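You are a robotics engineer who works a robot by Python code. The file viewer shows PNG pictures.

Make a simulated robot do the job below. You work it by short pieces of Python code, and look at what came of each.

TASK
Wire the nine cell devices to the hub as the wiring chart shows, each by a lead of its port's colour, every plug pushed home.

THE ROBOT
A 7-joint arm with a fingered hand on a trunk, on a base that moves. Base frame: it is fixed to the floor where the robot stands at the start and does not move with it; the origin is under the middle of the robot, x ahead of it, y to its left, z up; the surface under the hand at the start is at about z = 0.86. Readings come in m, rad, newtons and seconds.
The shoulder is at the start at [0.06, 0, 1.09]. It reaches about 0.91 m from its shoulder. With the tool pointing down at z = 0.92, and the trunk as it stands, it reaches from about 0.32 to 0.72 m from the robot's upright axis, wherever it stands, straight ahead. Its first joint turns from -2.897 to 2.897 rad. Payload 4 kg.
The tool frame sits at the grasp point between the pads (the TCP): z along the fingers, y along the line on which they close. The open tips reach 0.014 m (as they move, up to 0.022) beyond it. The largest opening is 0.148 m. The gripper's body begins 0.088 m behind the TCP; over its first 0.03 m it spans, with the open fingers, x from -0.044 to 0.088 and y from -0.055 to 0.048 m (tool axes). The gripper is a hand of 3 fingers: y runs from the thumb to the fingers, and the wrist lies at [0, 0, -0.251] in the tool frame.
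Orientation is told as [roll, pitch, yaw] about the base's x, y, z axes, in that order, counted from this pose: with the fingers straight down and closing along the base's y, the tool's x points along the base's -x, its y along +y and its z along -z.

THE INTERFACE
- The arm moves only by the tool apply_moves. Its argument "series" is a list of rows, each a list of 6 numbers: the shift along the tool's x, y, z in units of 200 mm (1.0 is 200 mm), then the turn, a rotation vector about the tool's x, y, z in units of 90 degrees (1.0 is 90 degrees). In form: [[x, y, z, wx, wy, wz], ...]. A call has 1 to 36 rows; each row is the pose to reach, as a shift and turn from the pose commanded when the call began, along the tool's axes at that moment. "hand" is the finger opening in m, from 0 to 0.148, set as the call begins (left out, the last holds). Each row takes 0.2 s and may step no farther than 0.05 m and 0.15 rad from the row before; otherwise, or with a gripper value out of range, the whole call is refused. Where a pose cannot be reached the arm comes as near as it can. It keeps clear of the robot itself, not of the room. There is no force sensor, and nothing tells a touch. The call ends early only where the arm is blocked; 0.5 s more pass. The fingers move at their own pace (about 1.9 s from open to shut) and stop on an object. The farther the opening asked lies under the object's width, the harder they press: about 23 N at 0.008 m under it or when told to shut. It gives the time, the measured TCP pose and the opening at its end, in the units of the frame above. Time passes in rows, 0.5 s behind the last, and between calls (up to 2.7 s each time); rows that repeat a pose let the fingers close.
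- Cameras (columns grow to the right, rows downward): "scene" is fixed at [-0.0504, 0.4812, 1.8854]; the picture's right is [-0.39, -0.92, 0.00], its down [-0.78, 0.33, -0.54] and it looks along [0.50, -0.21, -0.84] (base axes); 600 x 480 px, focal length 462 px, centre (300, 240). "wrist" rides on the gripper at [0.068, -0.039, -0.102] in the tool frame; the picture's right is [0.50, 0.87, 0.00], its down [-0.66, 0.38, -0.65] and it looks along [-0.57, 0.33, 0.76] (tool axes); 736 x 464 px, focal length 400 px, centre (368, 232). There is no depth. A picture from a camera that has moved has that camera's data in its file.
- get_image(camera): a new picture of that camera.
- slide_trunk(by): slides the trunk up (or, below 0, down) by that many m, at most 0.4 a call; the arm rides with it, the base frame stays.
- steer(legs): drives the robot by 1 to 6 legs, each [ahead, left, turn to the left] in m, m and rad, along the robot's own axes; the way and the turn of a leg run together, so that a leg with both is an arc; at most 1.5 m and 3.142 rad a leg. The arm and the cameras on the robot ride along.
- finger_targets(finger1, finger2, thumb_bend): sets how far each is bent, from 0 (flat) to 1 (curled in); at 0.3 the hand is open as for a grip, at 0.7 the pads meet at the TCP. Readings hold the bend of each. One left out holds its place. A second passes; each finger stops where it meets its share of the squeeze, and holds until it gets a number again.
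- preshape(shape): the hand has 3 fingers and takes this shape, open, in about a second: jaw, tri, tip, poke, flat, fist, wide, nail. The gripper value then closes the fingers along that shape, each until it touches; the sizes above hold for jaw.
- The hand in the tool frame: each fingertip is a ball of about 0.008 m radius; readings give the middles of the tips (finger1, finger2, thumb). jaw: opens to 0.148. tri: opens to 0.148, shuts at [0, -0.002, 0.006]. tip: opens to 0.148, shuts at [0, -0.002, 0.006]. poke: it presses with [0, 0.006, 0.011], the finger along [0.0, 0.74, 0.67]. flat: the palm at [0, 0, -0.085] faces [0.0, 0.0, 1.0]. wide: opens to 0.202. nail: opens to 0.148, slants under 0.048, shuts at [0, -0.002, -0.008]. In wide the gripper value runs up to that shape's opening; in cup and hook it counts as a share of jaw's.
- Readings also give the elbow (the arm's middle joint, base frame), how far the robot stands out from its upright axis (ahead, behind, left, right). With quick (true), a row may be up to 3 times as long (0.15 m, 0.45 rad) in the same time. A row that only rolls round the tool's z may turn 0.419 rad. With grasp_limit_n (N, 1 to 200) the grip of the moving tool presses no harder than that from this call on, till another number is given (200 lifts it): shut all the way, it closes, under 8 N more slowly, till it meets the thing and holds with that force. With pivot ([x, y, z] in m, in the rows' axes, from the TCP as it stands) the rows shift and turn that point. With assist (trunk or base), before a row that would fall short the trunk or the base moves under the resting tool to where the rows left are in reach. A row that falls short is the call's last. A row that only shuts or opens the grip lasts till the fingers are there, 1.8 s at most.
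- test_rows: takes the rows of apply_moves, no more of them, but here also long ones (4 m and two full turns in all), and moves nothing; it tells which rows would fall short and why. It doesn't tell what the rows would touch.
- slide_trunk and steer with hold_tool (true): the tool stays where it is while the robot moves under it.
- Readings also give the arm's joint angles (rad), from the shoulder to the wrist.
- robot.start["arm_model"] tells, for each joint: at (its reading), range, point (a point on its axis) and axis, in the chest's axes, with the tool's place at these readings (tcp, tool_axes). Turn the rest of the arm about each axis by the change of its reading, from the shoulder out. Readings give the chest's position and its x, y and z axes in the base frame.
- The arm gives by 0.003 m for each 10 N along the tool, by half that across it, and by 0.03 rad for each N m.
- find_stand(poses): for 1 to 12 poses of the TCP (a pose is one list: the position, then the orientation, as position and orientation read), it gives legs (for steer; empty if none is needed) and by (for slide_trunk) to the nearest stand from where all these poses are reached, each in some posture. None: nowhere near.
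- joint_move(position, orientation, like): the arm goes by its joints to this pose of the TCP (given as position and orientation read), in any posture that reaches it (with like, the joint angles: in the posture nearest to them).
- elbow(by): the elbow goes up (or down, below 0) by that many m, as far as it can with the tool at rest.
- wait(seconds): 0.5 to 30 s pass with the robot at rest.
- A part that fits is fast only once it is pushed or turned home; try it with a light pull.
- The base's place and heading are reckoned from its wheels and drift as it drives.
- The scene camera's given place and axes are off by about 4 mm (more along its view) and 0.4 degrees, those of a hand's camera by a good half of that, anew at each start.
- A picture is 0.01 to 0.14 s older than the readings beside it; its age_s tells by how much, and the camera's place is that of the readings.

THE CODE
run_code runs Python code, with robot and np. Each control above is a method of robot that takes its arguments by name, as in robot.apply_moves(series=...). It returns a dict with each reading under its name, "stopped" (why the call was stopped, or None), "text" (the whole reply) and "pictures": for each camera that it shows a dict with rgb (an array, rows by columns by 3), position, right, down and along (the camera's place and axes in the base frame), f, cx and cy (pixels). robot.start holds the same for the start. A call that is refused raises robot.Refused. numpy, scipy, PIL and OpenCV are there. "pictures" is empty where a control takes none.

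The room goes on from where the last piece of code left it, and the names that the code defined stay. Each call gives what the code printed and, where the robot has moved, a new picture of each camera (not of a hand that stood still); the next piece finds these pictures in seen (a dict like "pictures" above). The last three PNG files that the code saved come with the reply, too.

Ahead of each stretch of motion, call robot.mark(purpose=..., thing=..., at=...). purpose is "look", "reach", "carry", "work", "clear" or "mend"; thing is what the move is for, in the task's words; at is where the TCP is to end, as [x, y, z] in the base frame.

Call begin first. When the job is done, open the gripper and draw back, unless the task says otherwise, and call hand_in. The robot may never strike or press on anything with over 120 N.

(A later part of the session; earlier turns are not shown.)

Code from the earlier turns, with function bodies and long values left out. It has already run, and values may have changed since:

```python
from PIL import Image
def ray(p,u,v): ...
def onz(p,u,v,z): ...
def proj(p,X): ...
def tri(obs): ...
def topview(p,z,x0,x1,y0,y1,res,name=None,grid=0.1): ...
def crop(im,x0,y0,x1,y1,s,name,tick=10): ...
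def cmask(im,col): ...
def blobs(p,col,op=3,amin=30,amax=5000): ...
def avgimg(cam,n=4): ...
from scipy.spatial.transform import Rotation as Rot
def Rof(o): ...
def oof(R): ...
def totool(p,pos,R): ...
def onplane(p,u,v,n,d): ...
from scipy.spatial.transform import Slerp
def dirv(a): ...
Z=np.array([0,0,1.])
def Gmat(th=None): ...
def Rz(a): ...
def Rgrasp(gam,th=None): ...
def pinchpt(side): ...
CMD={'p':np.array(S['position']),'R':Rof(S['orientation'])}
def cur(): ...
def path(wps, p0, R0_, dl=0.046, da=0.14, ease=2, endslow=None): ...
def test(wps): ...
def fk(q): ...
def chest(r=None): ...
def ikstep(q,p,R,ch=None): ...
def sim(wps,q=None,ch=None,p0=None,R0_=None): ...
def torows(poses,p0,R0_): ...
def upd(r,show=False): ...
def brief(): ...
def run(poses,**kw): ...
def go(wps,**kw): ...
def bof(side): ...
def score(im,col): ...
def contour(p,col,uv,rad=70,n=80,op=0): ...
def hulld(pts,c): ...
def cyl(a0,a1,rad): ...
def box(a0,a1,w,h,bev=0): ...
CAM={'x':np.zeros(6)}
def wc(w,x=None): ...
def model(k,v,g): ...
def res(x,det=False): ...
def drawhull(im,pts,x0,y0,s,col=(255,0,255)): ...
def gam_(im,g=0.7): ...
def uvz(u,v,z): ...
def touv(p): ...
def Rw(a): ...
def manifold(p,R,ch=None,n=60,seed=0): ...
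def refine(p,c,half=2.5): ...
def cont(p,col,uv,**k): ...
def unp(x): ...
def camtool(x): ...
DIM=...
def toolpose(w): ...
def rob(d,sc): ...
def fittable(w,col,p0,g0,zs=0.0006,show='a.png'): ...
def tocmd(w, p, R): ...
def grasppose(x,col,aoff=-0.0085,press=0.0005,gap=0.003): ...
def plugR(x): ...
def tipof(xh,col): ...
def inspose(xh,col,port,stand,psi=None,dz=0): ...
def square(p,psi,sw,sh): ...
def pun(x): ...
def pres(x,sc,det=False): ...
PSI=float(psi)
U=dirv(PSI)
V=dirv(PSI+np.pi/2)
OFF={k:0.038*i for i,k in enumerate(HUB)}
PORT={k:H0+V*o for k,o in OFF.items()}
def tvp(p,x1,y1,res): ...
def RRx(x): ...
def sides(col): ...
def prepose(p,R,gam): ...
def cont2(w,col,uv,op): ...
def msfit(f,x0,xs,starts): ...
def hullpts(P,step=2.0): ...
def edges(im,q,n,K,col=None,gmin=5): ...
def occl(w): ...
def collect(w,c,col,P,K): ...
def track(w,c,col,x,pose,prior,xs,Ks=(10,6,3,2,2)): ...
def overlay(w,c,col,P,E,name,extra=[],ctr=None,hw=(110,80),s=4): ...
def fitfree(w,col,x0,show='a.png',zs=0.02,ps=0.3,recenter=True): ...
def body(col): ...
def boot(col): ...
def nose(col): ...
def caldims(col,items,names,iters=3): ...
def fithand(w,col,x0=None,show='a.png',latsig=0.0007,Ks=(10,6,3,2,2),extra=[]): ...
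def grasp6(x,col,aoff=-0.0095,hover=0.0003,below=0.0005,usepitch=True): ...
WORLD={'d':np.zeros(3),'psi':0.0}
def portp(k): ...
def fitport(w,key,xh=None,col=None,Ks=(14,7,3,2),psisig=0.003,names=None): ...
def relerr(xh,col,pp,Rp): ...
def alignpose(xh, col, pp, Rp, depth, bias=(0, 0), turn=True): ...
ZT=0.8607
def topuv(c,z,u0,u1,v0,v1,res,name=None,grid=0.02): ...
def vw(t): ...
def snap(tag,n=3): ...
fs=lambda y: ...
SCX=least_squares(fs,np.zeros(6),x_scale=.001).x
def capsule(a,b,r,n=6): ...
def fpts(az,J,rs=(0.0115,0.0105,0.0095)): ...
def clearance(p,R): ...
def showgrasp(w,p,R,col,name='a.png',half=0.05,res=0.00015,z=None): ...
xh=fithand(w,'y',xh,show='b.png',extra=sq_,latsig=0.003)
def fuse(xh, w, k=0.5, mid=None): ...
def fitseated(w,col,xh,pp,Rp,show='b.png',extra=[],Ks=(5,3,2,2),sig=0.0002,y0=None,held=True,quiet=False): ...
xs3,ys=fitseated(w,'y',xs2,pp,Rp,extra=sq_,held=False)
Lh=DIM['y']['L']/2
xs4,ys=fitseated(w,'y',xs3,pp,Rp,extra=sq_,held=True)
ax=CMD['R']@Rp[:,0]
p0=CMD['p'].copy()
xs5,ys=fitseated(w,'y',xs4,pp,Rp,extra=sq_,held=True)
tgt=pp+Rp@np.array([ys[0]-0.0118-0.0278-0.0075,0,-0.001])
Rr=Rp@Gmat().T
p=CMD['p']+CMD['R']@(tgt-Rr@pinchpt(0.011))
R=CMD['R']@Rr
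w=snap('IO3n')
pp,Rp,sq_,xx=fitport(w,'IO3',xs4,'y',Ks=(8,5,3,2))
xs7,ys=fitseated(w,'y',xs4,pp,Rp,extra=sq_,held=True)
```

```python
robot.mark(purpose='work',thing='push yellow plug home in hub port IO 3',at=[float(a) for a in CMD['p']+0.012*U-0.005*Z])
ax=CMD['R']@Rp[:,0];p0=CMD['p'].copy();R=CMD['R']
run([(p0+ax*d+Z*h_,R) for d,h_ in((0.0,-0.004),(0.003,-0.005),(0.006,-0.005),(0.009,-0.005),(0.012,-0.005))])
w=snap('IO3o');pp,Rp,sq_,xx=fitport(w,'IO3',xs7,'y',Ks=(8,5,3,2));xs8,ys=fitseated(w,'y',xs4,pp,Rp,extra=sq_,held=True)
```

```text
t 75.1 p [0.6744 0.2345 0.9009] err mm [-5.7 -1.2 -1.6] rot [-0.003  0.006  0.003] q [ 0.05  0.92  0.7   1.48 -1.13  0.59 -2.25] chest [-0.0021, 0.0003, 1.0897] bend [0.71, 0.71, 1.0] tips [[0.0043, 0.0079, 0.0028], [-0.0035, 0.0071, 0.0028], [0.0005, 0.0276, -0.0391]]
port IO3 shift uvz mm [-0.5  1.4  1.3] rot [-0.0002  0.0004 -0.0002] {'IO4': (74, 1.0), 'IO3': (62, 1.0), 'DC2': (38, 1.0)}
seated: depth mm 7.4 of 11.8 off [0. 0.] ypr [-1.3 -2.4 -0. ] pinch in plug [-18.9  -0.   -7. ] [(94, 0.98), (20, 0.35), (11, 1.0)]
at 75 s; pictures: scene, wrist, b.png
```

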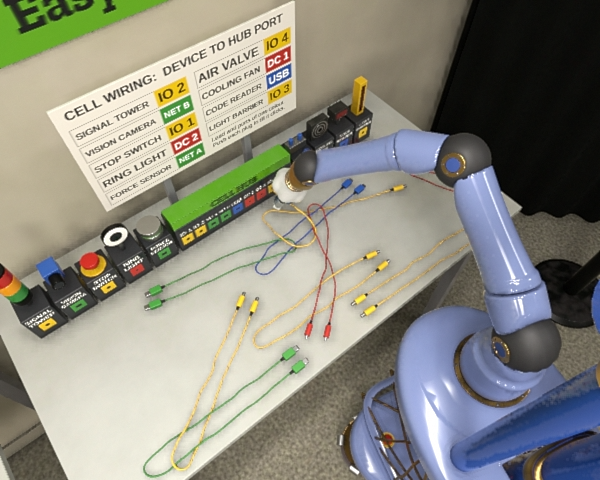

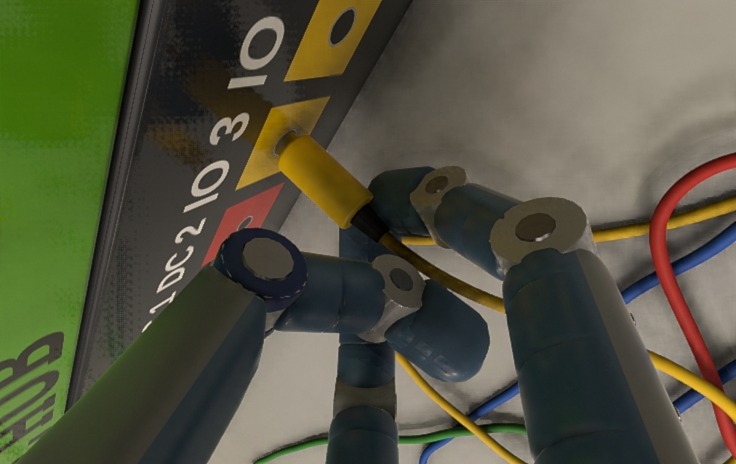

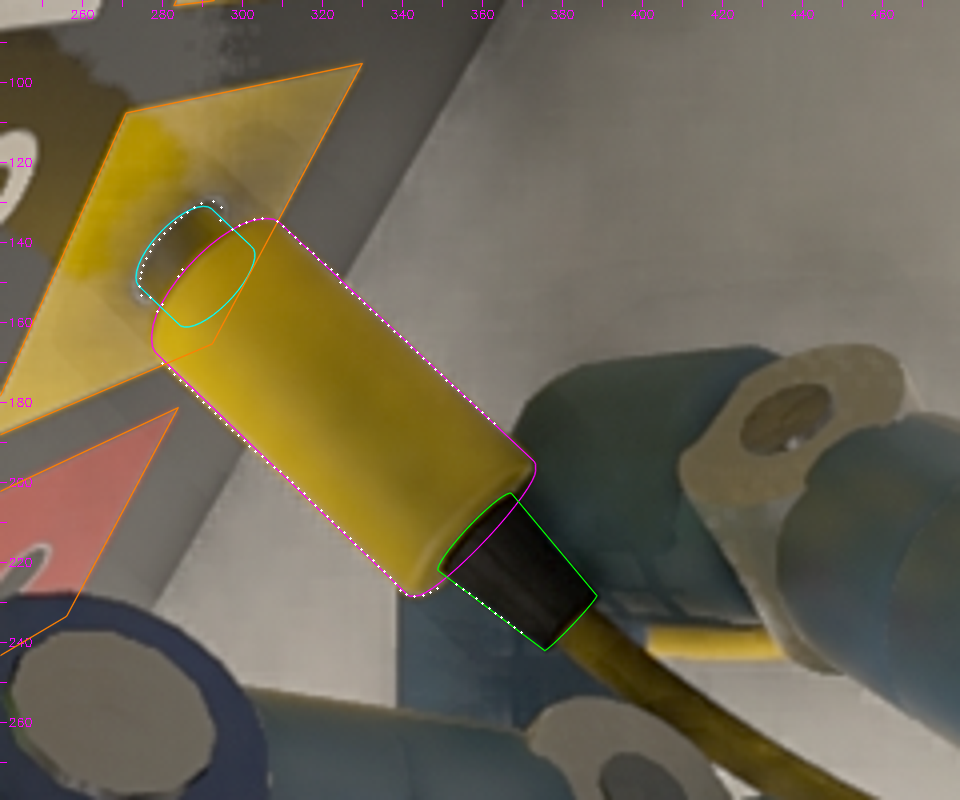

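```python
ax=CMD['R']@Rp[:,0];p0=CMD['p'].copy();R=CMD['R']
run([(p0+ax*d+Z*h_+V*l,R) for d,h_,l in((0.001,-0.0015,-0.0005),(0.003,-0.002,-0.0008))])
w=snap('IO3p');pp,Rp,sq_,xx=fitport(w,'IO3',xs8,'y',Ks=(8,5,3,2));xs9,ys=fitseated(w,'y',xs4,pp,Rp,extra=sq_,held=True)
```

```text
t 76.0 p [0.6809 0.2355 0.9005] err mm [-2.3 -0.2  0. ] rot [-0.003  0.005  0.003] q [ 0.05  0.93  0.7   1.46 -1.13  0.59 -2.26] chest [-0.0006, -0.0007, 1.09] bend [0.71, 0.72, 1.0] tips [[0.0039, 0.0077, 0.0039], [-0.0038, 0.0055, 0.0016], [0.0005, 0.0276, -0.0391]]
port IO3 shift uvz mm [1.  0.4 0.8] rot [-0.0003  0.0004  0.0005] {'IO4': (83, 1.0), 'IO3': (61, 1.0), 'DC2': (30, 1.0)}
seated: depth mm 11.5 of 11.8 off [0. 0.] ypr [-1.  -1.2 -0. ] pinch in plug [-18.3   0.   -7. ] [(78, 0.83), 0, (8, 1.0)]
at 76 s; pictures: scene, wrist, b.png
```

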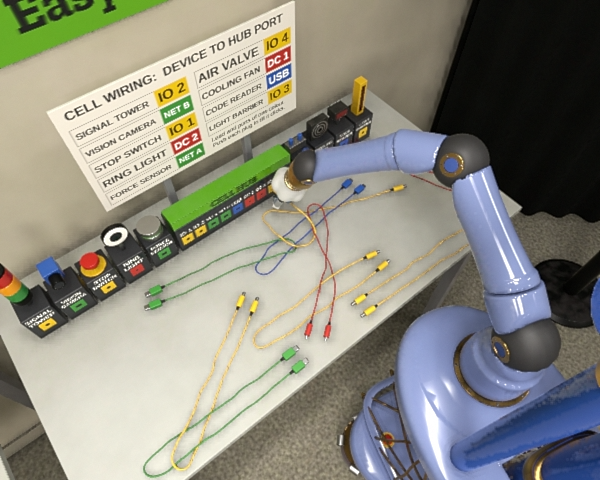

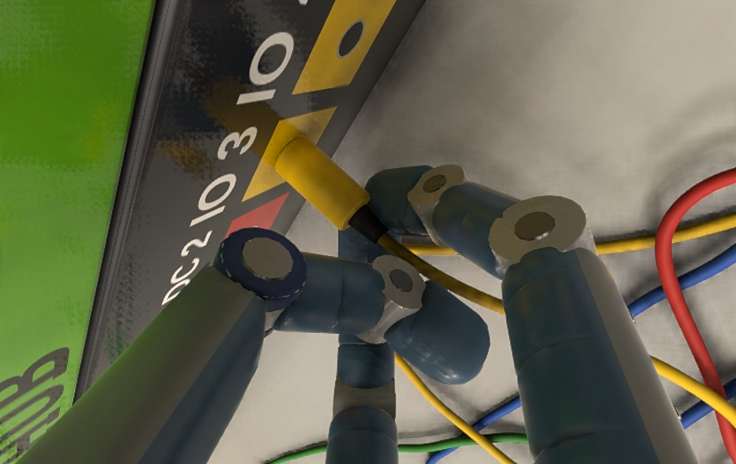

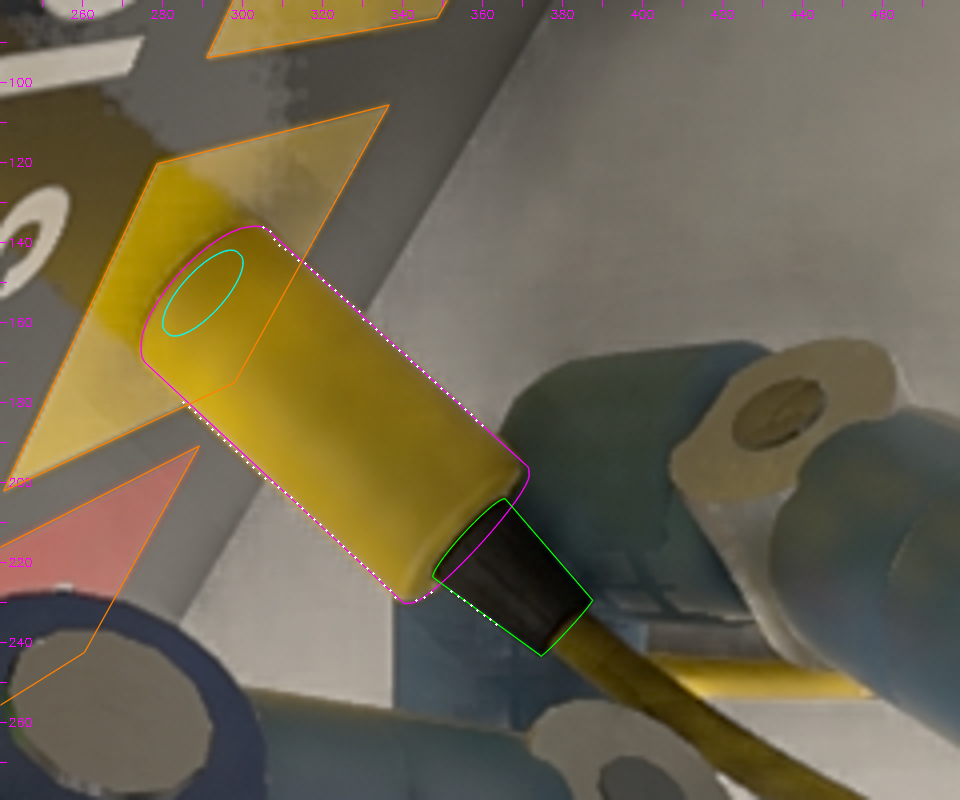

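```python
Image.fromarray(np.hstack([crop(gam_(vw(t)['rgb']),200,80,500,300,2,None,20) for t in('atY2e','lightY2e')])).save('a.png')
robot.mark(purpose='clear',thing='yellow plug in hub port IO 3',at=[float(a) for a in CMD['p']-0.04*U+0.04*Z])
p0=CMD['p'].copy();R=CMD['R']
run([(p0-0.005*U,R),(p0-0.010*U,R)])
upd(robot.finger_targets(finger1=0.622,finger2=0.622));brief()
w=snap('IO3q');pp,Rp,sq_,xx=fitport(w,'IO3',xs9,'y',Ks=(8,5,3,2));_,ys=fitseated(w,'y',xs4,pp,Rp,extra=sq_,held=False)
```

```text
t 76.9 p [0.6747 0.2337 0.8976] err mm [ 1.1  0.6 -2.9] rot [-0.002  0.002  0.001] q [ 0.06  0.92  0.7   1.5  -1.17  0.58 -2.22] chest [0.0004, 0.0001, 1.09] bend [0.72, 0.72, 1.0] tips [[0.0038, 0.0036, 0.0021], [-0.0056, 0.0018, 0.0017], [0.0005, 0.0276, -0.0391]]
t 77.9 p [0.6744 0.2323 0.8987] err mm [ 0.8 -0.8 -1.8] rot [-0.     0.001  0.001] q [ 0.06  0.91  0.7   1.5  -1.16  0.58 -2.22] chest [0.0, -0.0002, 1.09] bend [0.62, 0.62, 1.0] tips [[0.019, 0.0111, 0.0064], [-0.0202, 0.0116, 0.0052], [0.0005, 0.0276, -0.0391]]
port IO3 shift uvz mm [-1.   1.4  2. ] rot [-0.0003  0.0005  0.0002] {'IO4': (77, 1.0), 'IO3': (69, 0.99), 'DC2': (37, 1.0)}
seated: depth mm 11.6 of 11.8 off [0. 0.] ypr [-0.7 -0.2 -0. ] pinch in plug [-26.  -0. -11.] [(83, 0.99), 0, (38, 0.84)]
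at 78 s; pictures: scene, wrist, a.png, b.png
```

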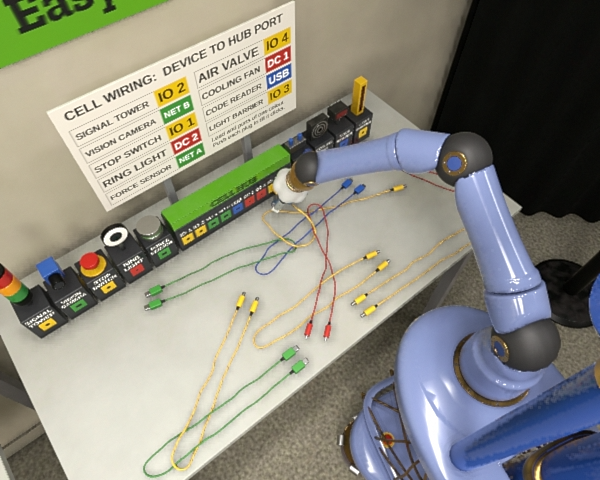

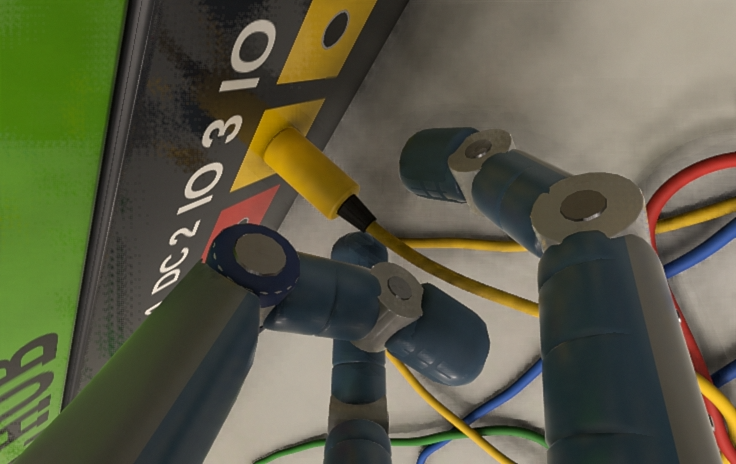

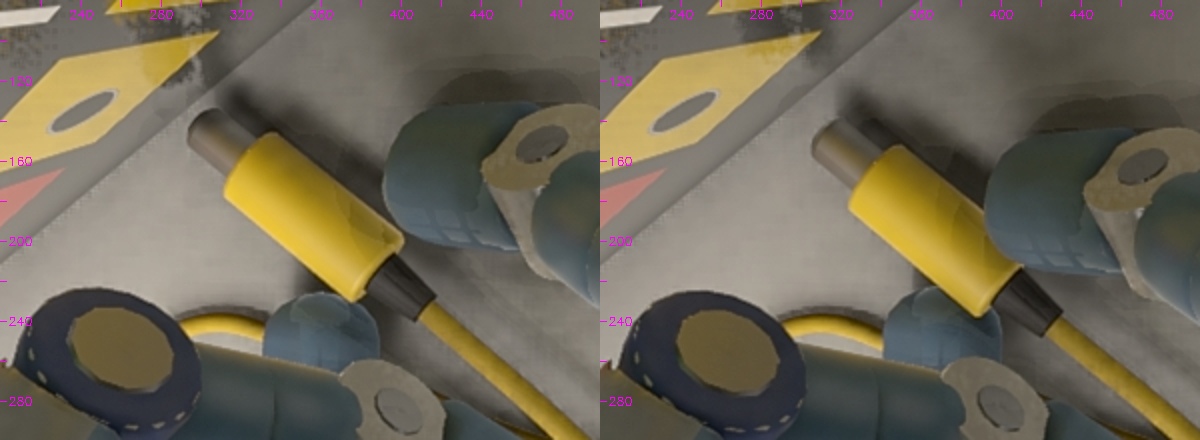

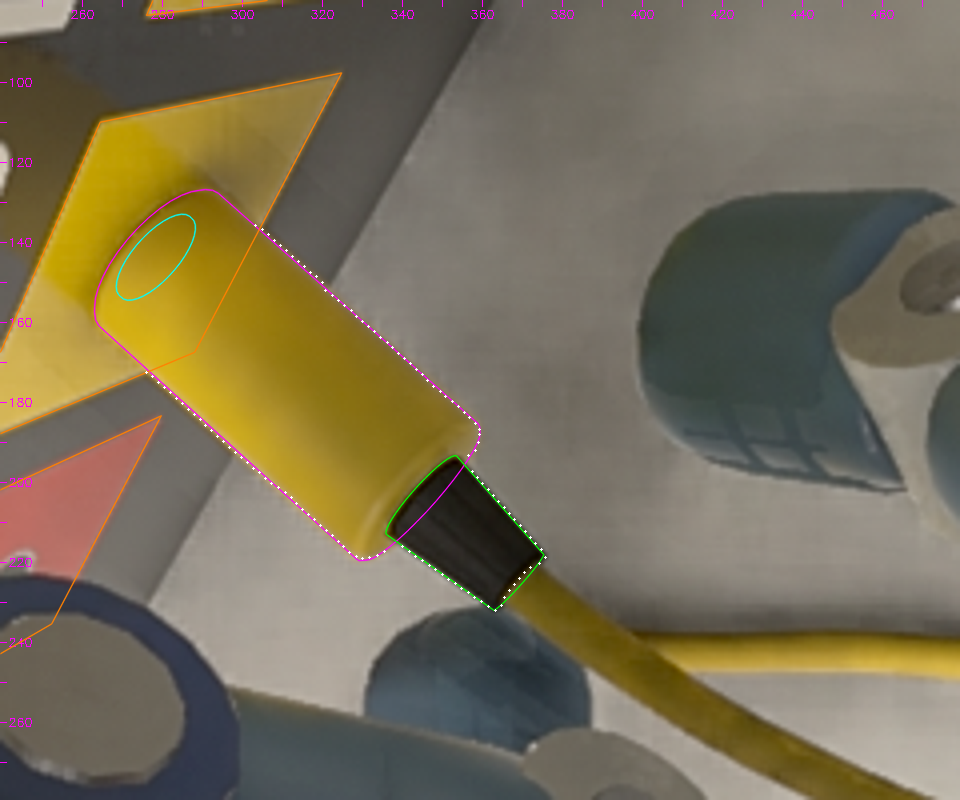

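```python
def sceneview(name='a.png',z=0.866):
    p=wc(avgimg('scene',4),SCX);topuv(p,z,0.25,0.85,-0.5,0.85,0.001,name,0.1);return p
SCN=sceneview()
B1=np.array([0.6604,0.0367,ZT+0.0057,-1.167]);B2=np.array([0.6293,0.0133,ZT+0.0057,-1.238])
for k,b in(('B1',B1),('B2',B2)):
    p,R=grasp6(np.r_[b,0,0],'b');print(k,touv(b[:3]),clearance(p,R))
    for port in('CR','USB'):
        pi_,Ri_=inspose(xh,'y',PORT[port],-0.012)
        print(port,test([(CMD['p']-0.03*U+0.05*Z,CMD['R']),(p+0.04*Z,R),(p,R),(p+0.06*Z,Rgrasp(-0.5)),(pi_-0.03*U,Ri_),(pi_,Ri_)]).split('\n')[0])
for q in(vw('preY2e'),vw('mid1')):
    for b in(B1,B2): fitfree(q,'b',b,show='b.png',zs=0.0007,ps=0.02)
```

```text
B1 [ 0.6469 -0.1379  0.8664] {'f1': 104.5, 'f2': 51.0, 'th': 86.4, 'cam': 156.9, 'palm': 54.2}
CR every row is in reach
USB every row is in reach
B2 [ 0.6107 -0.1523  0.8664] {'f1': 140.1, 'f2': 83.6, 'th': 122.2, 'cam': 191.5, 'palm': 86.8}
CR every row is in reach
USB every row is in reach
plug b [0.6598 0.0373 0.8665] above rest mm 0.1 yaw -1.165 pitch,roll deg [-0.   0.2] [(67, 0.97), (18, 0.61), (13, 0.77)]
plug b [0.6292 0.0143 0.8664] above rest mm 0.0 yaw -1.235 pitch,roll deg [0. 0.] [(15, 1.0), 0, (21, 0.71)]
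plug b [0.6599 0.0366 0.8664] above rest mm 0.0 yaw -1.168 pitch,roll deg [0.1 0. ] [(57, 0.96), (15, 0.4), (1, 1.0)]
plug b [0.6287 0.0131 0.8664] above rest mm 0.0 yaw -1.232 pitch,roll deg [ 0.1 -0. ] [(56, 0.96), (15, 0.53), (16, 0.94)]
at 78 s; pictures: scene, wrist, a.png, b.png
```

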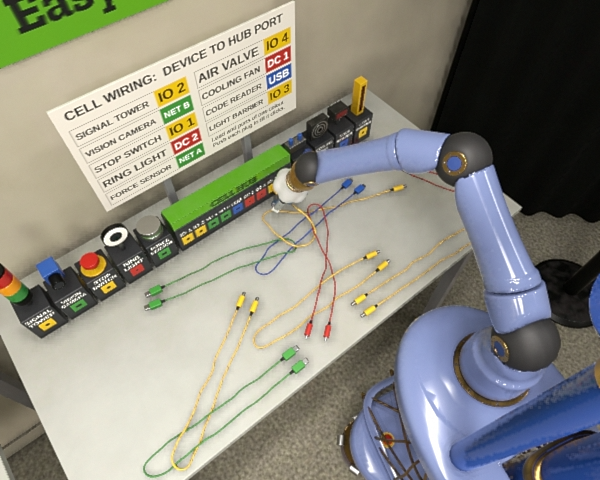

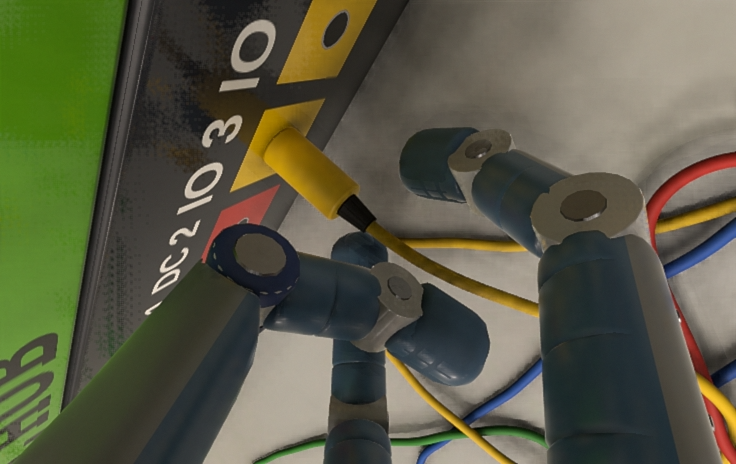

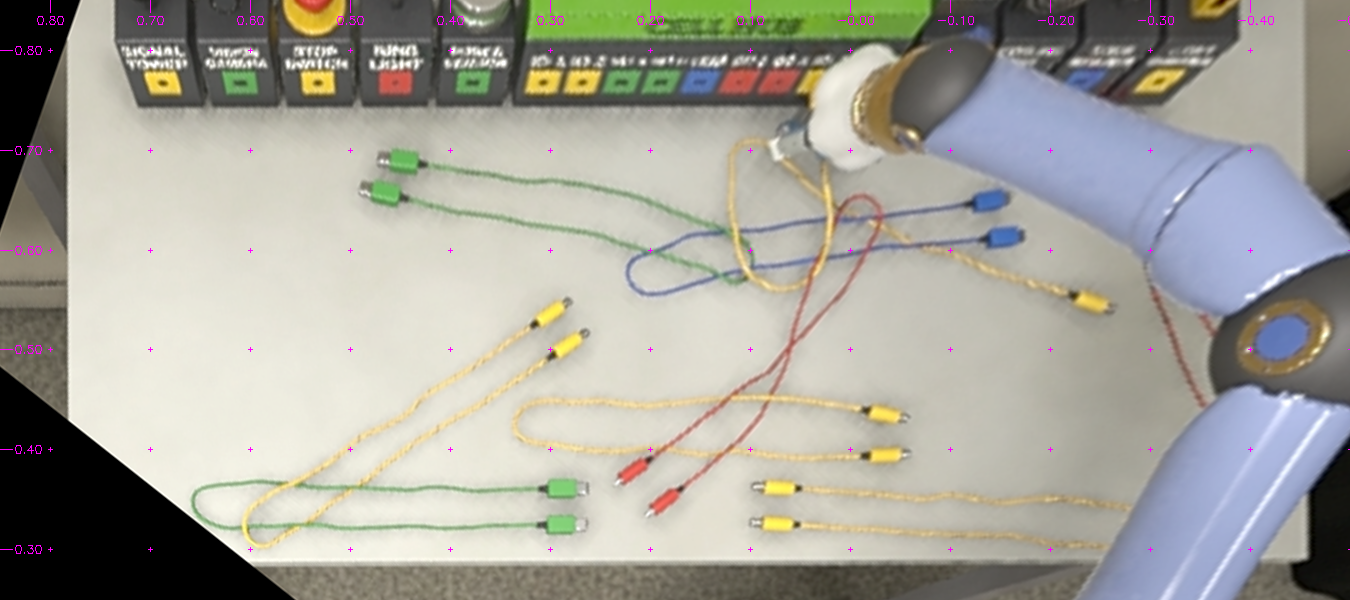

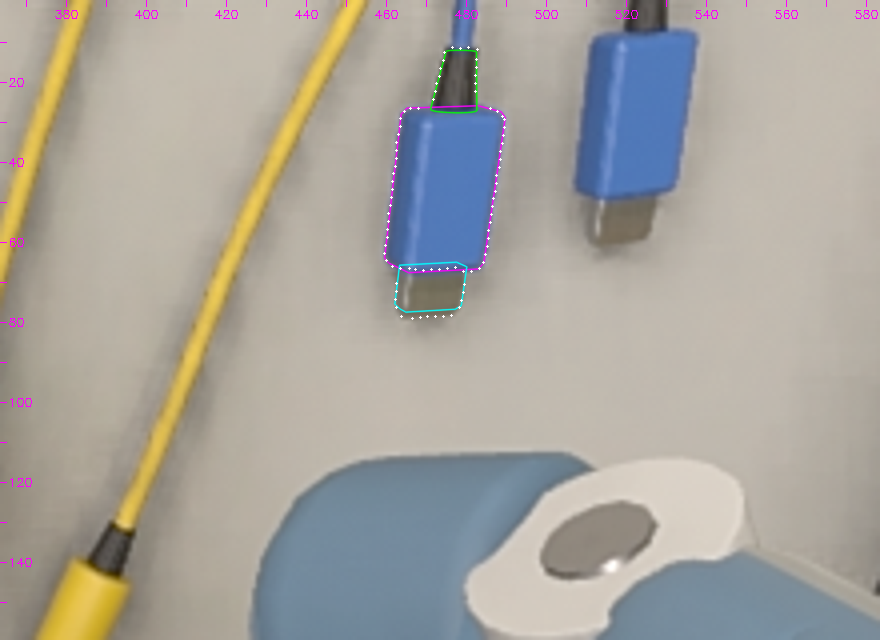

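```python
def Rmid(Ra,Rb,f): return Slerp([0,1],Rot.from_matrix([Ra,Rb]))(f).as_matrix()
DIM['b']['nl']=0.009
x=np.r_[B1,0,0];p,R=grasp6(x,'b',aoff=-0.007,usepitch=False,hover=-0.0006);pp_,_=prepose(p,R,x[3])
robot.mark(purpose='reach',thing='blue lead plug (for the code reader)',at=[float(a) for a in p])
p0,Rs=CMD['p'].copy(),CMD['R']
go([(p0-0.018*U+0.035*Z,Rs),((p0+pp_)/2-0.02*U+0.045*Z,Rmid(Rs,R,0.55)),(pp_,R)])
w=snap('preB1');x=fitfree(w,'b',x,zs=0.001,ps=0.03)
caldims('b',[(w,x),(vw('preY2e'),B1),(vw('mid1'),B1),(vw('mid1'),B2),(w,B2)],['L','W','H','nl','nw','nh','bv'])
x=fitfree(w,'b',x,zs=0.001,ps=0.03)
```

```text
t 81.2 p [0.6516 0.0626 0.9074] err mm [ 2.4 -0.2 -0.4] rot [-0.002  0.001 -0.001] q [-0.1   0.91  0.38  1.29 -0.93  1.15 -1.16] chest [0.0, -0.0002, 1.0903] bend [0.62, 0.62, 1.0] tips [[0.019, 0.0111, 0.0064], [-0.0202, 0.0116, 0.0052], [-0.0001, 0.0275, -0.0381]]
plug b [0.6592 0.0367 0.8663] above rest mm -0.0 yaw -1.155 pitch,roll deg [-0.5 -0.1] [(103, 1.0), (32, 0.88), (11, 1.0)]
plug b [0.6592 0.0367 0.8663] above rest mm -0.1 yaw -1.158 pitch,roll deg [-0.1 -0. ] [(103, 1.0), (32, 0.88), (10, 1.0)]
plug b [0.6598 0.0373 0.8665] above rest mm 0.1 yaw -1.166 pitch,roll deg [-0.   0.1] [(67, 0.94), (18, 0.89), (13, 0.77)]
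plug b [0.6599 0.0366 0.8664] above rest mm 0.0 yaw -1.167 pitch,roll deg [0. 0.] [(57, 0.96), (15, 1.0), (1, 1.0)]
plug b [0.6287 0.0131 0.8664] above rest mm 0.0 yaw -1.232 pitch,roll deg [ 0. -0.] [(56, 0.96), (17, 0.94), (16, 0.94)]
plug b [0.6279 0.0134 0.8666] above rest mm 0.2 yaw -1.214 pitch,roll deg [-0.  -0.1] [(84, 1.0), (7, 1.0), (32, 0.72)]
{'L': 0.02721, 'W': 0.01645, 'H': 0.01142, 'nl': 0.00904, 'bv': 0.00103, 'nw': 0.012, 'nh': 0.00397, 'bL': 0.0095, 'r0': 0.0042, 'r1': 0.0027} [np.float64(-0.2), np.float64(0.1), np.float64(0.0), np.float64(0.0), np.float64(0.1)]
plug b [0.6593 0.0366 0.8662] above rest mm -0.2 yaw -1.157 pitch,roll deg [-0.2  0. ] [(103, 1.0), (32, 0.88), (10, 1.0)]
at 81 s; pictures: scene, wrist, a.png
```

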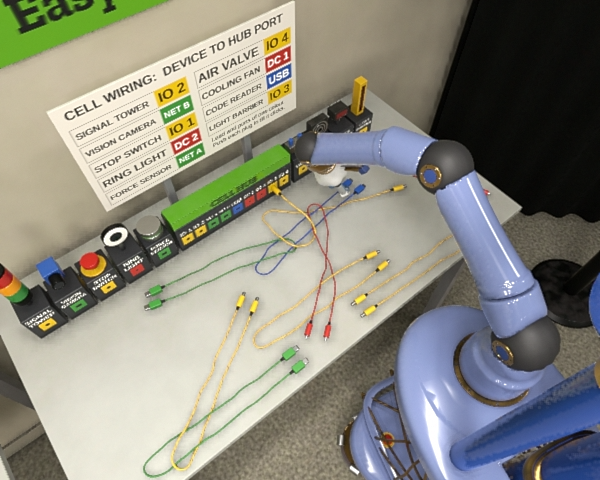

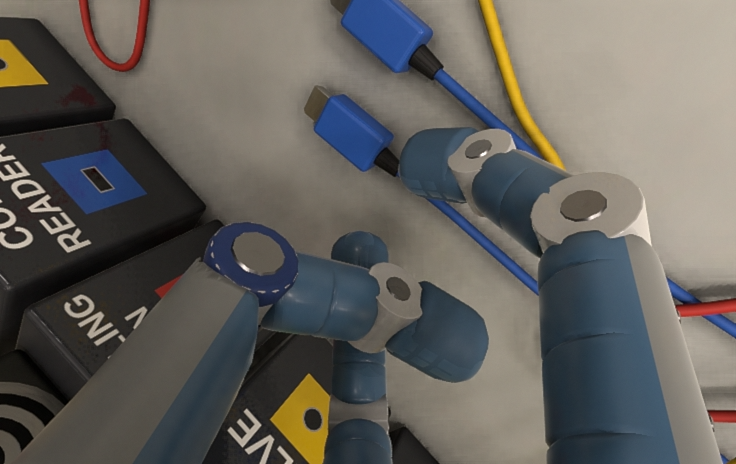

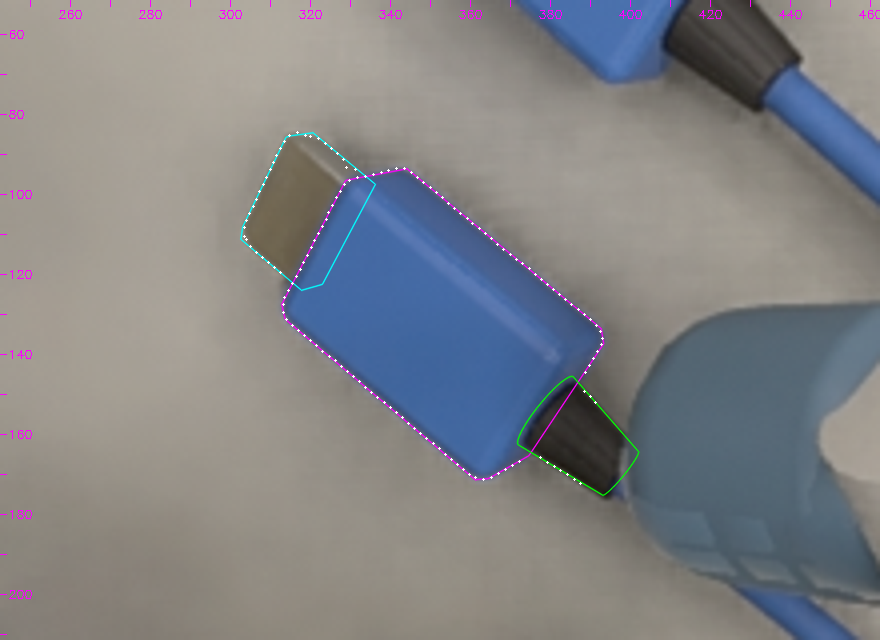

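```python
def descend(w,x,col,aoff=-0.007,hover=-0.0006,usepitch=False,k=0.6,**kw):
    p,R=grasp6(x,col,aoff=aoff,usepitch=usepitch,hover=hover,**kw);tp,tR=toolpose(w);d=(w['cp']-tp)*k;d[2]=0;p=p+d
    go([(p-0.005*dirv(x[3])+[0,0,0.013],R),(p,R)],dl=0.02,ease=1,endslow=3)
    q=snap('at');return q,fithand(q,col,latsig=0.003,show='a.png')
def blight(col): return bof(DIM[col]['W']/2+0.0055)
w,xh=descend(w,x,'b')
```

```text
t 82.5 p [0.6593 0.0396 0.8792] err mm [ 0.5  0.3 -0.6] rot [-0.004 -0.    -0.003] q [-0.07  0.95  0.35  1.3  -0.95  1.08 -1.17] chest [-0.0001, -0.0002, 1.0903] bend [0.62, 0.62, 0.99] tips [[0.019, 0.0113, 0.0063], [-0.0202, 0.0116, 0.0052], [-0.0001, 0.0279, -0.0394]]
hand: centre(G) mm [  2.1   1.2 -13. ] ypr [ 0.2 -0.5 -0.4] pinch in plug mm [-9.1 -0.6  2.2] half gap 19.6 tip(G) [ 24.7   1.3 -13.2] [(87, 0.98), (40, 0.93), (36, 0.69)]
at 82 s; pictures: scene, wrist, a.png
```

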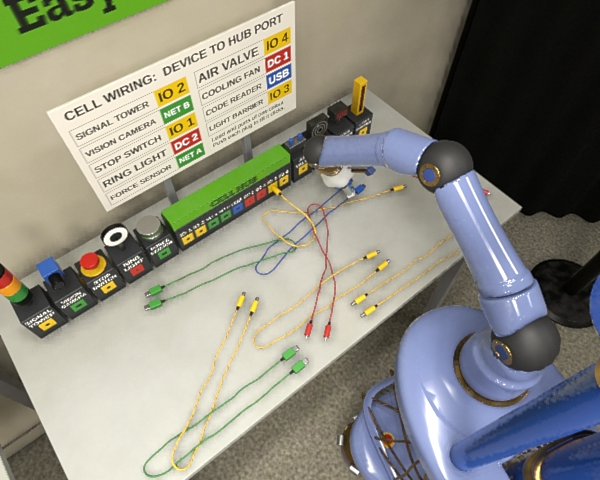

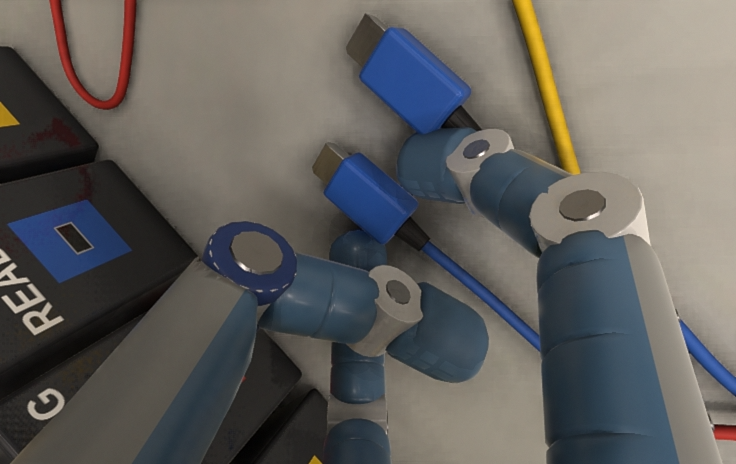

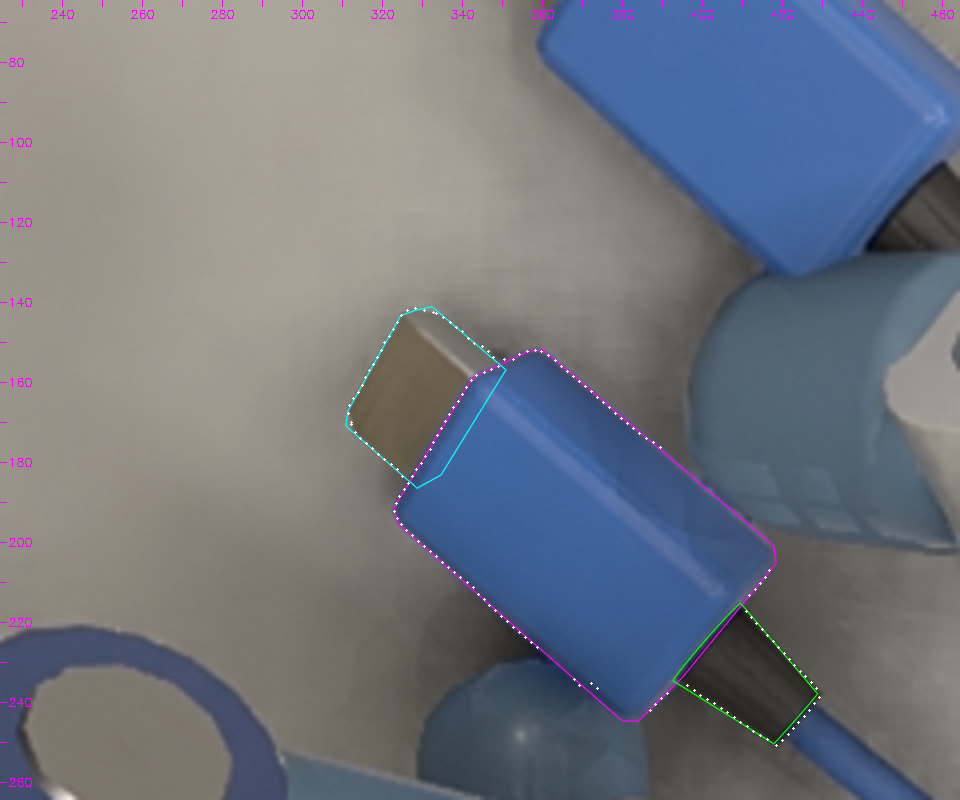

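```python
def pinchin(w,xh):
    T=np.array(w['r']['fingertips']);return plugR(xh).T@((T[0]+T[1])/2-xh[:3])
b=blight('b');upd(robot.finger_targets(finger1=b,finger2=b));brief()
w=snap('light');xh=fithand(w,'b',xh,latsig=0.002,show='a.png',Ks=(16,10,6,3,2))
if pinchin(w,xh)[2]<0.004:
    upd(robot.finger_targets(finger1=0.85,finger2=0.85));brief()
    w=snap('firm');xh=fithand(w,'b',latsig=0.002,show='b.png',Ks=(16,10,6,3,2))
```

```text
t 83.8 p [0.6574 0.0385 0.8798] err mm [-1.4 -0.8 -0. ] rot [-0.004  0.001 -0.003] q [-0.07  0.96  0.35  1.3  -0.95  1.08 -1.17] chest [0.0001, -0.0002, 1.0903] bend [0.65, 0.64, 0.99] tips [[0.0139, 0.0125, 0.0048], [-0.016, 0.0107, 0.0045], [-0.0001, 0.0279, -0.0394]]
hand: centre(G) mm [ -0.1   0.3 -12. ] ypr [-0.7 -0.7 -1. ] pinch in plug mm [-7.7  0.6  2.1] half gap 14.9 tip(G) [ 22.6  -0.  -12.3] [(78, 0.92), (38, 0.87), (30, 0.7)]
t 84.6 p [0.6574 0.0388 0.8796] err mm [-1.4 -0.5 -0.2] rot [-0.004  0.001 -0.003] q [-0.07  0.96  0.35  1.3  -0.95  1.08 -1.17] chest [0.0001, -0.0002, 1.0903] bend [0.67, 0.66, 1.0] tips [[0.0127, 0.0062, 0.0034], [-0.0152, 0.0074, 0.005], [0.0001, 0.0279, -0.0381]]
hand: centre(G) mm [  4.   0. -10.] ypr [ 0.5  1.1 -2.4] pinch in plug mm [-7.8  1.1  3.2] half gap 14.0 tip(G) [26.7  0.2 -9.6] [(84, 0.76), (39, 0.85), (23, 0.48)]
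at 85 s; pictures: scene, wrist, a.png, b.png
```

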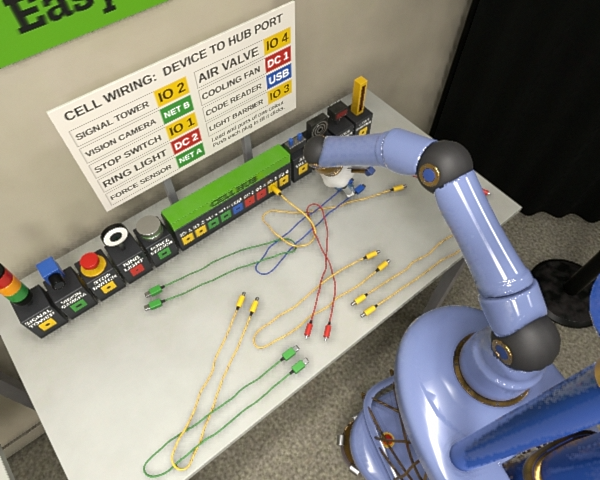

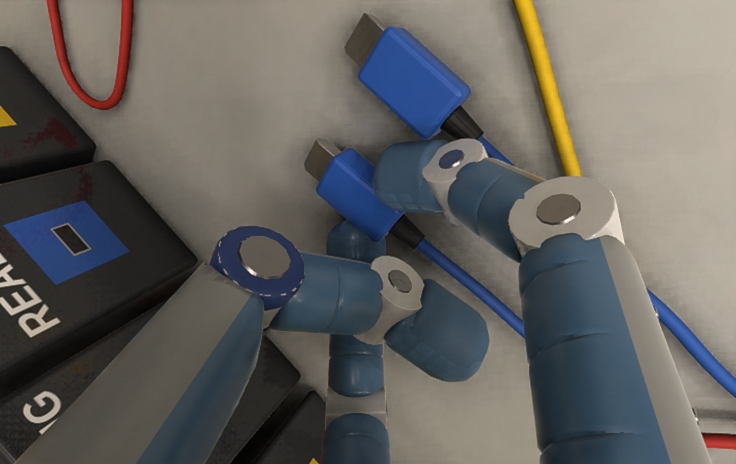

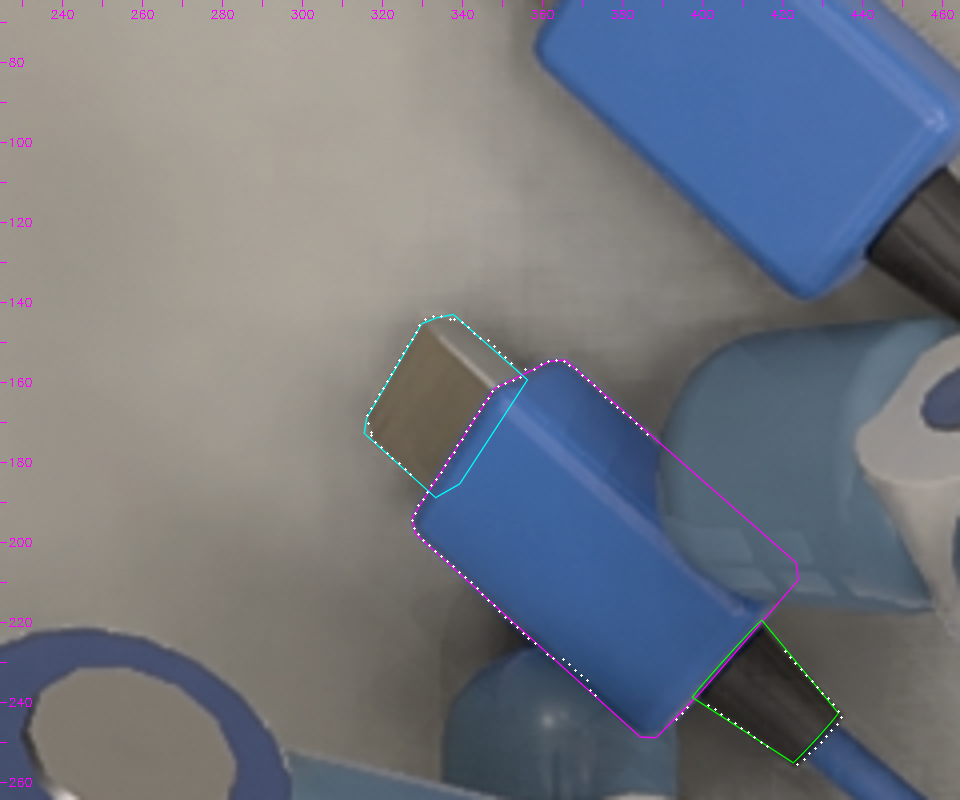

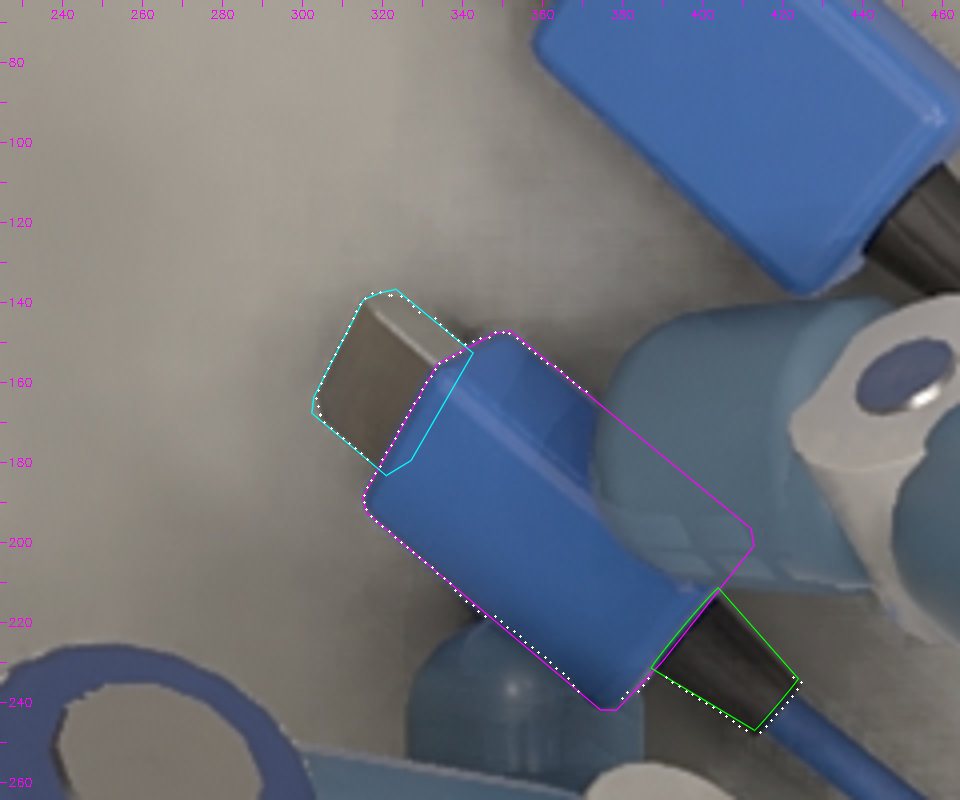

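```python
def checkpath(ps):
    m=min(min(clearance(p,R).values()) for p,R in ps);t=robot.test_rows(series=torows(ps[:36],CMD['p'],CMD['R']))['text'].split('\n')[0]
    print('rows',len(ps),'min clearance',m,t);return m>3 and t.startswith('every')
def inspose(xh,col,port,stand,dz=0):
    psi=PSI+WORLD['psi'];R=Rz(psi)@plugR(xh).T;return port-stand*dirv(psi)+[0,0,dz]-R@tipof(xh,col),R
def measure(key,col,xh,tag=None,show='b.png'):
    w=snap(tag or key);xh=fithand(w,col,xh,latsig=0.003,show=None);pp,Rp,sq_,xx=fitport(w,key,xh,col,names=portnames(key))
    overlay(w,camtool(CAM['x']),col,lambda m:m@plugR(xh).T+xh[:3],[np.zeros((0,2))],show,sq_,ctr=(325,160),hw=(130,110))
    xf=fuse(xh,w,0.5);e,a=relerr(xf,col,pp,Rp);return w,xf,pp,Rp
def portnames(key): return [k for k in OFF if -0.08<OFF[k]-OFF[key]<0.16 and k not in DONE]
DONE=['IO3']
p,R=inspose(xh,'b',portp('CR'),0.008);p0,Rs=CMD['p'].copy(),CMD['R']
ps=path([(p0+0.02*Z-0.003*U,Rmid(Rs,R,0.08)),(p-0.03*U+0.012*V+0.004*Z,Rmid(Rs,R,0.8)),(p,R)],p0,Rs,dl=0.035,endslow=3)
robot.mark(purpose='carry',thing='blue lead plug to the code reader',at=[float(a) for a in p])
if checkpath(ps):
    run(ps);w,xh,pp,Rp=measure('CR','b',xh)
```

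```text
rows 13 min clearance 21.9 every row is in reach
t 87.7 p [ 0.7394 -0.0172  0.9085] err mm [-0.4 -1.1 -0.4] rot [ 0.002  0.003 -0.006] q [ 0.6   1.08  0.93  1.3  -0.92  0.68 -2.96] chest [0.0, -0.0002, 1.0903] bend [0.67, 0.65, 1.0] tips [[0.0127, 0.0074, 0.0034], [-0.0152, 0.0074, 0.005], [-0.0005, 0.0274, -0.0393]]
hand: centre(G) mm [  4.1   0.2 -10.1] ypr [-2.2  4.4 -2.6] pinch in plug mm [-8.2  0.6  3.4] half gap 14.0 tip(G) [26.7 -0.7 -8.3] [(85, 0.89), (42, 0.88), (23, 0.65)]
port CR shift uvz mm [0.4 1.  0.3] rot [-0.      0.0001  0.    ] {'CR': (85, 1.0)}
tip from socket (in, left, up) mm [-9.89 -2.57 -0.22] ypr [-3.1  3.  -0.3]
at 88 s; pictures: scene, wrist, b.png
```

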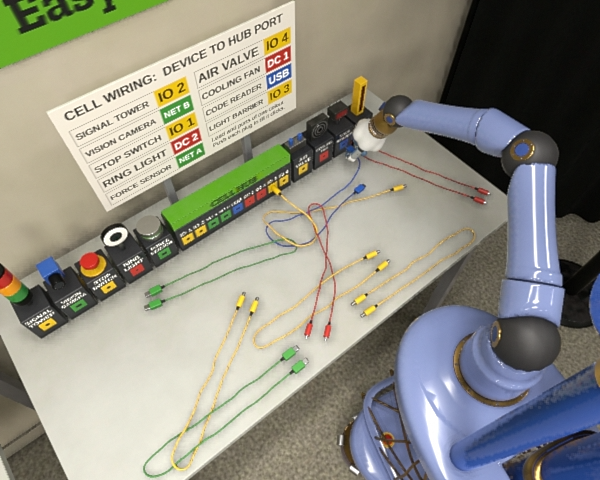

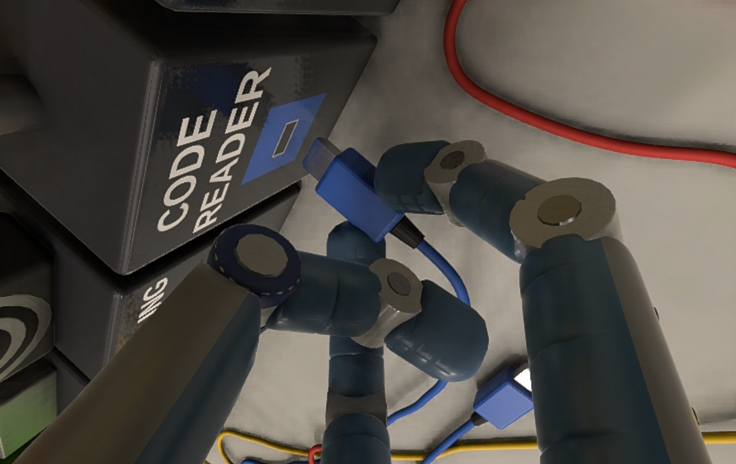

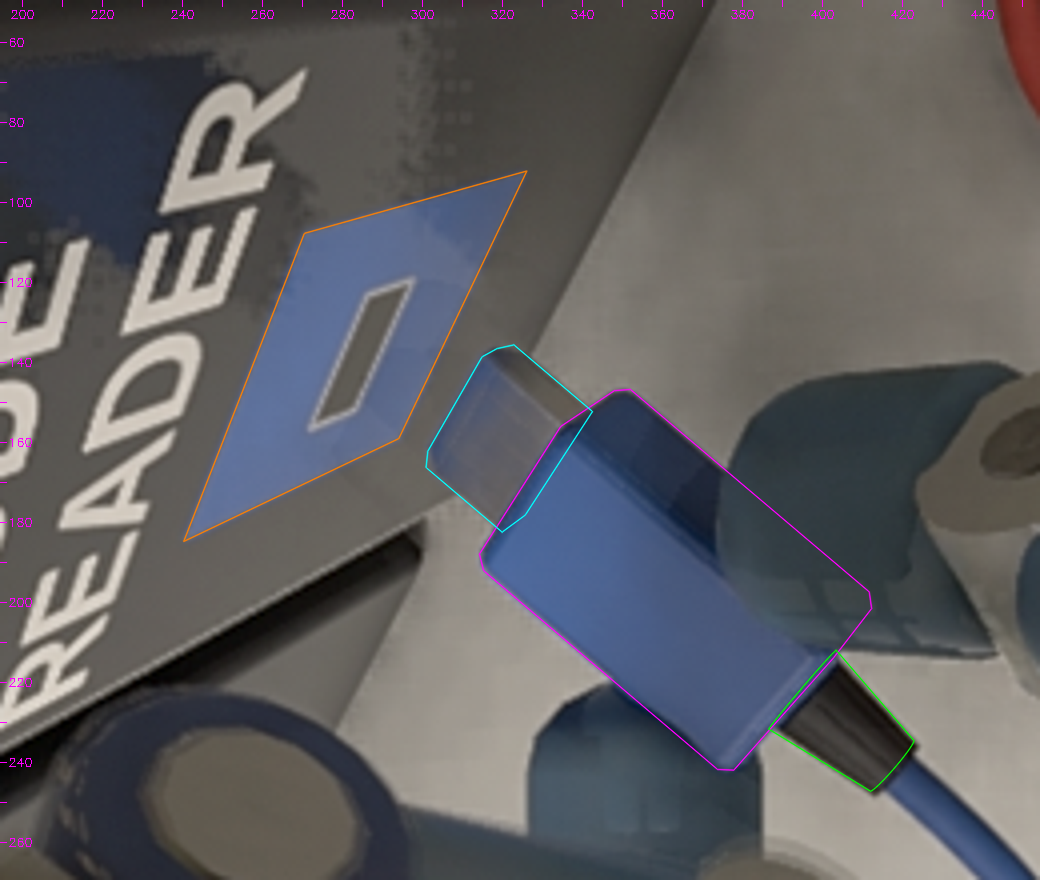

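```python
def look_in(key,col,xh,held=True,show='b.png',y0=None):
    w=snap(key+'in');nm=portnames(key)
    pp,Rp,sq_,xx=fitport(w,key,xh,col,Ks=(8,5,3,2),names=nm)
    x,y=fitseated(w,col,xh,pp,Rp,extra=sq_,held=held,show=show,y0=y0);return w,x,y,pp,Rp
robot.mark(purpose='work',thing='push blue plug into the code reader',at=[float(a) for a in alignpose(xh,'b',pp,Rp,0.009)[0]])
run([alignpose(xh,'b',pp,Rp,d,bias=(0,0.0006)) for d in(-0.006,-0.003,0.001,0.005,0.009)])
w,xs_,ys,pp,Rp=look_in('CR','b',xh)
```

```text
t 89.7 p [ 0.7585 -0.0102  0.9109] err mm [ 0.3 -0.3 -0.3] rot [-0.004  0.004 -0.003] q [ 0.6   1.29  1.24  1.1  -1.18  0.97 -3.01] chest [0.0, -0.0006, 1.0888] bend [0.67, 0.65, 1.0] tips [[0.0122, 0.0086, 0.004], [-0.0139, 0.0089, 0.0048], [0.0001, 0.028, -0.0374]]
port CR shift uvz mm [0. 0. 0.] rot [0. 0. 0.] {}
seated: depth mm 3.1 of 9.0 off [0. 0.] ypr [-1.1  2.4  2.3] pinch in plug [-2.5 -0.1  4.6] [(50, 0.98), (30, 0.53), (26, 0.46)]
at 90 s; pictures: scene, wrist, b.png
```

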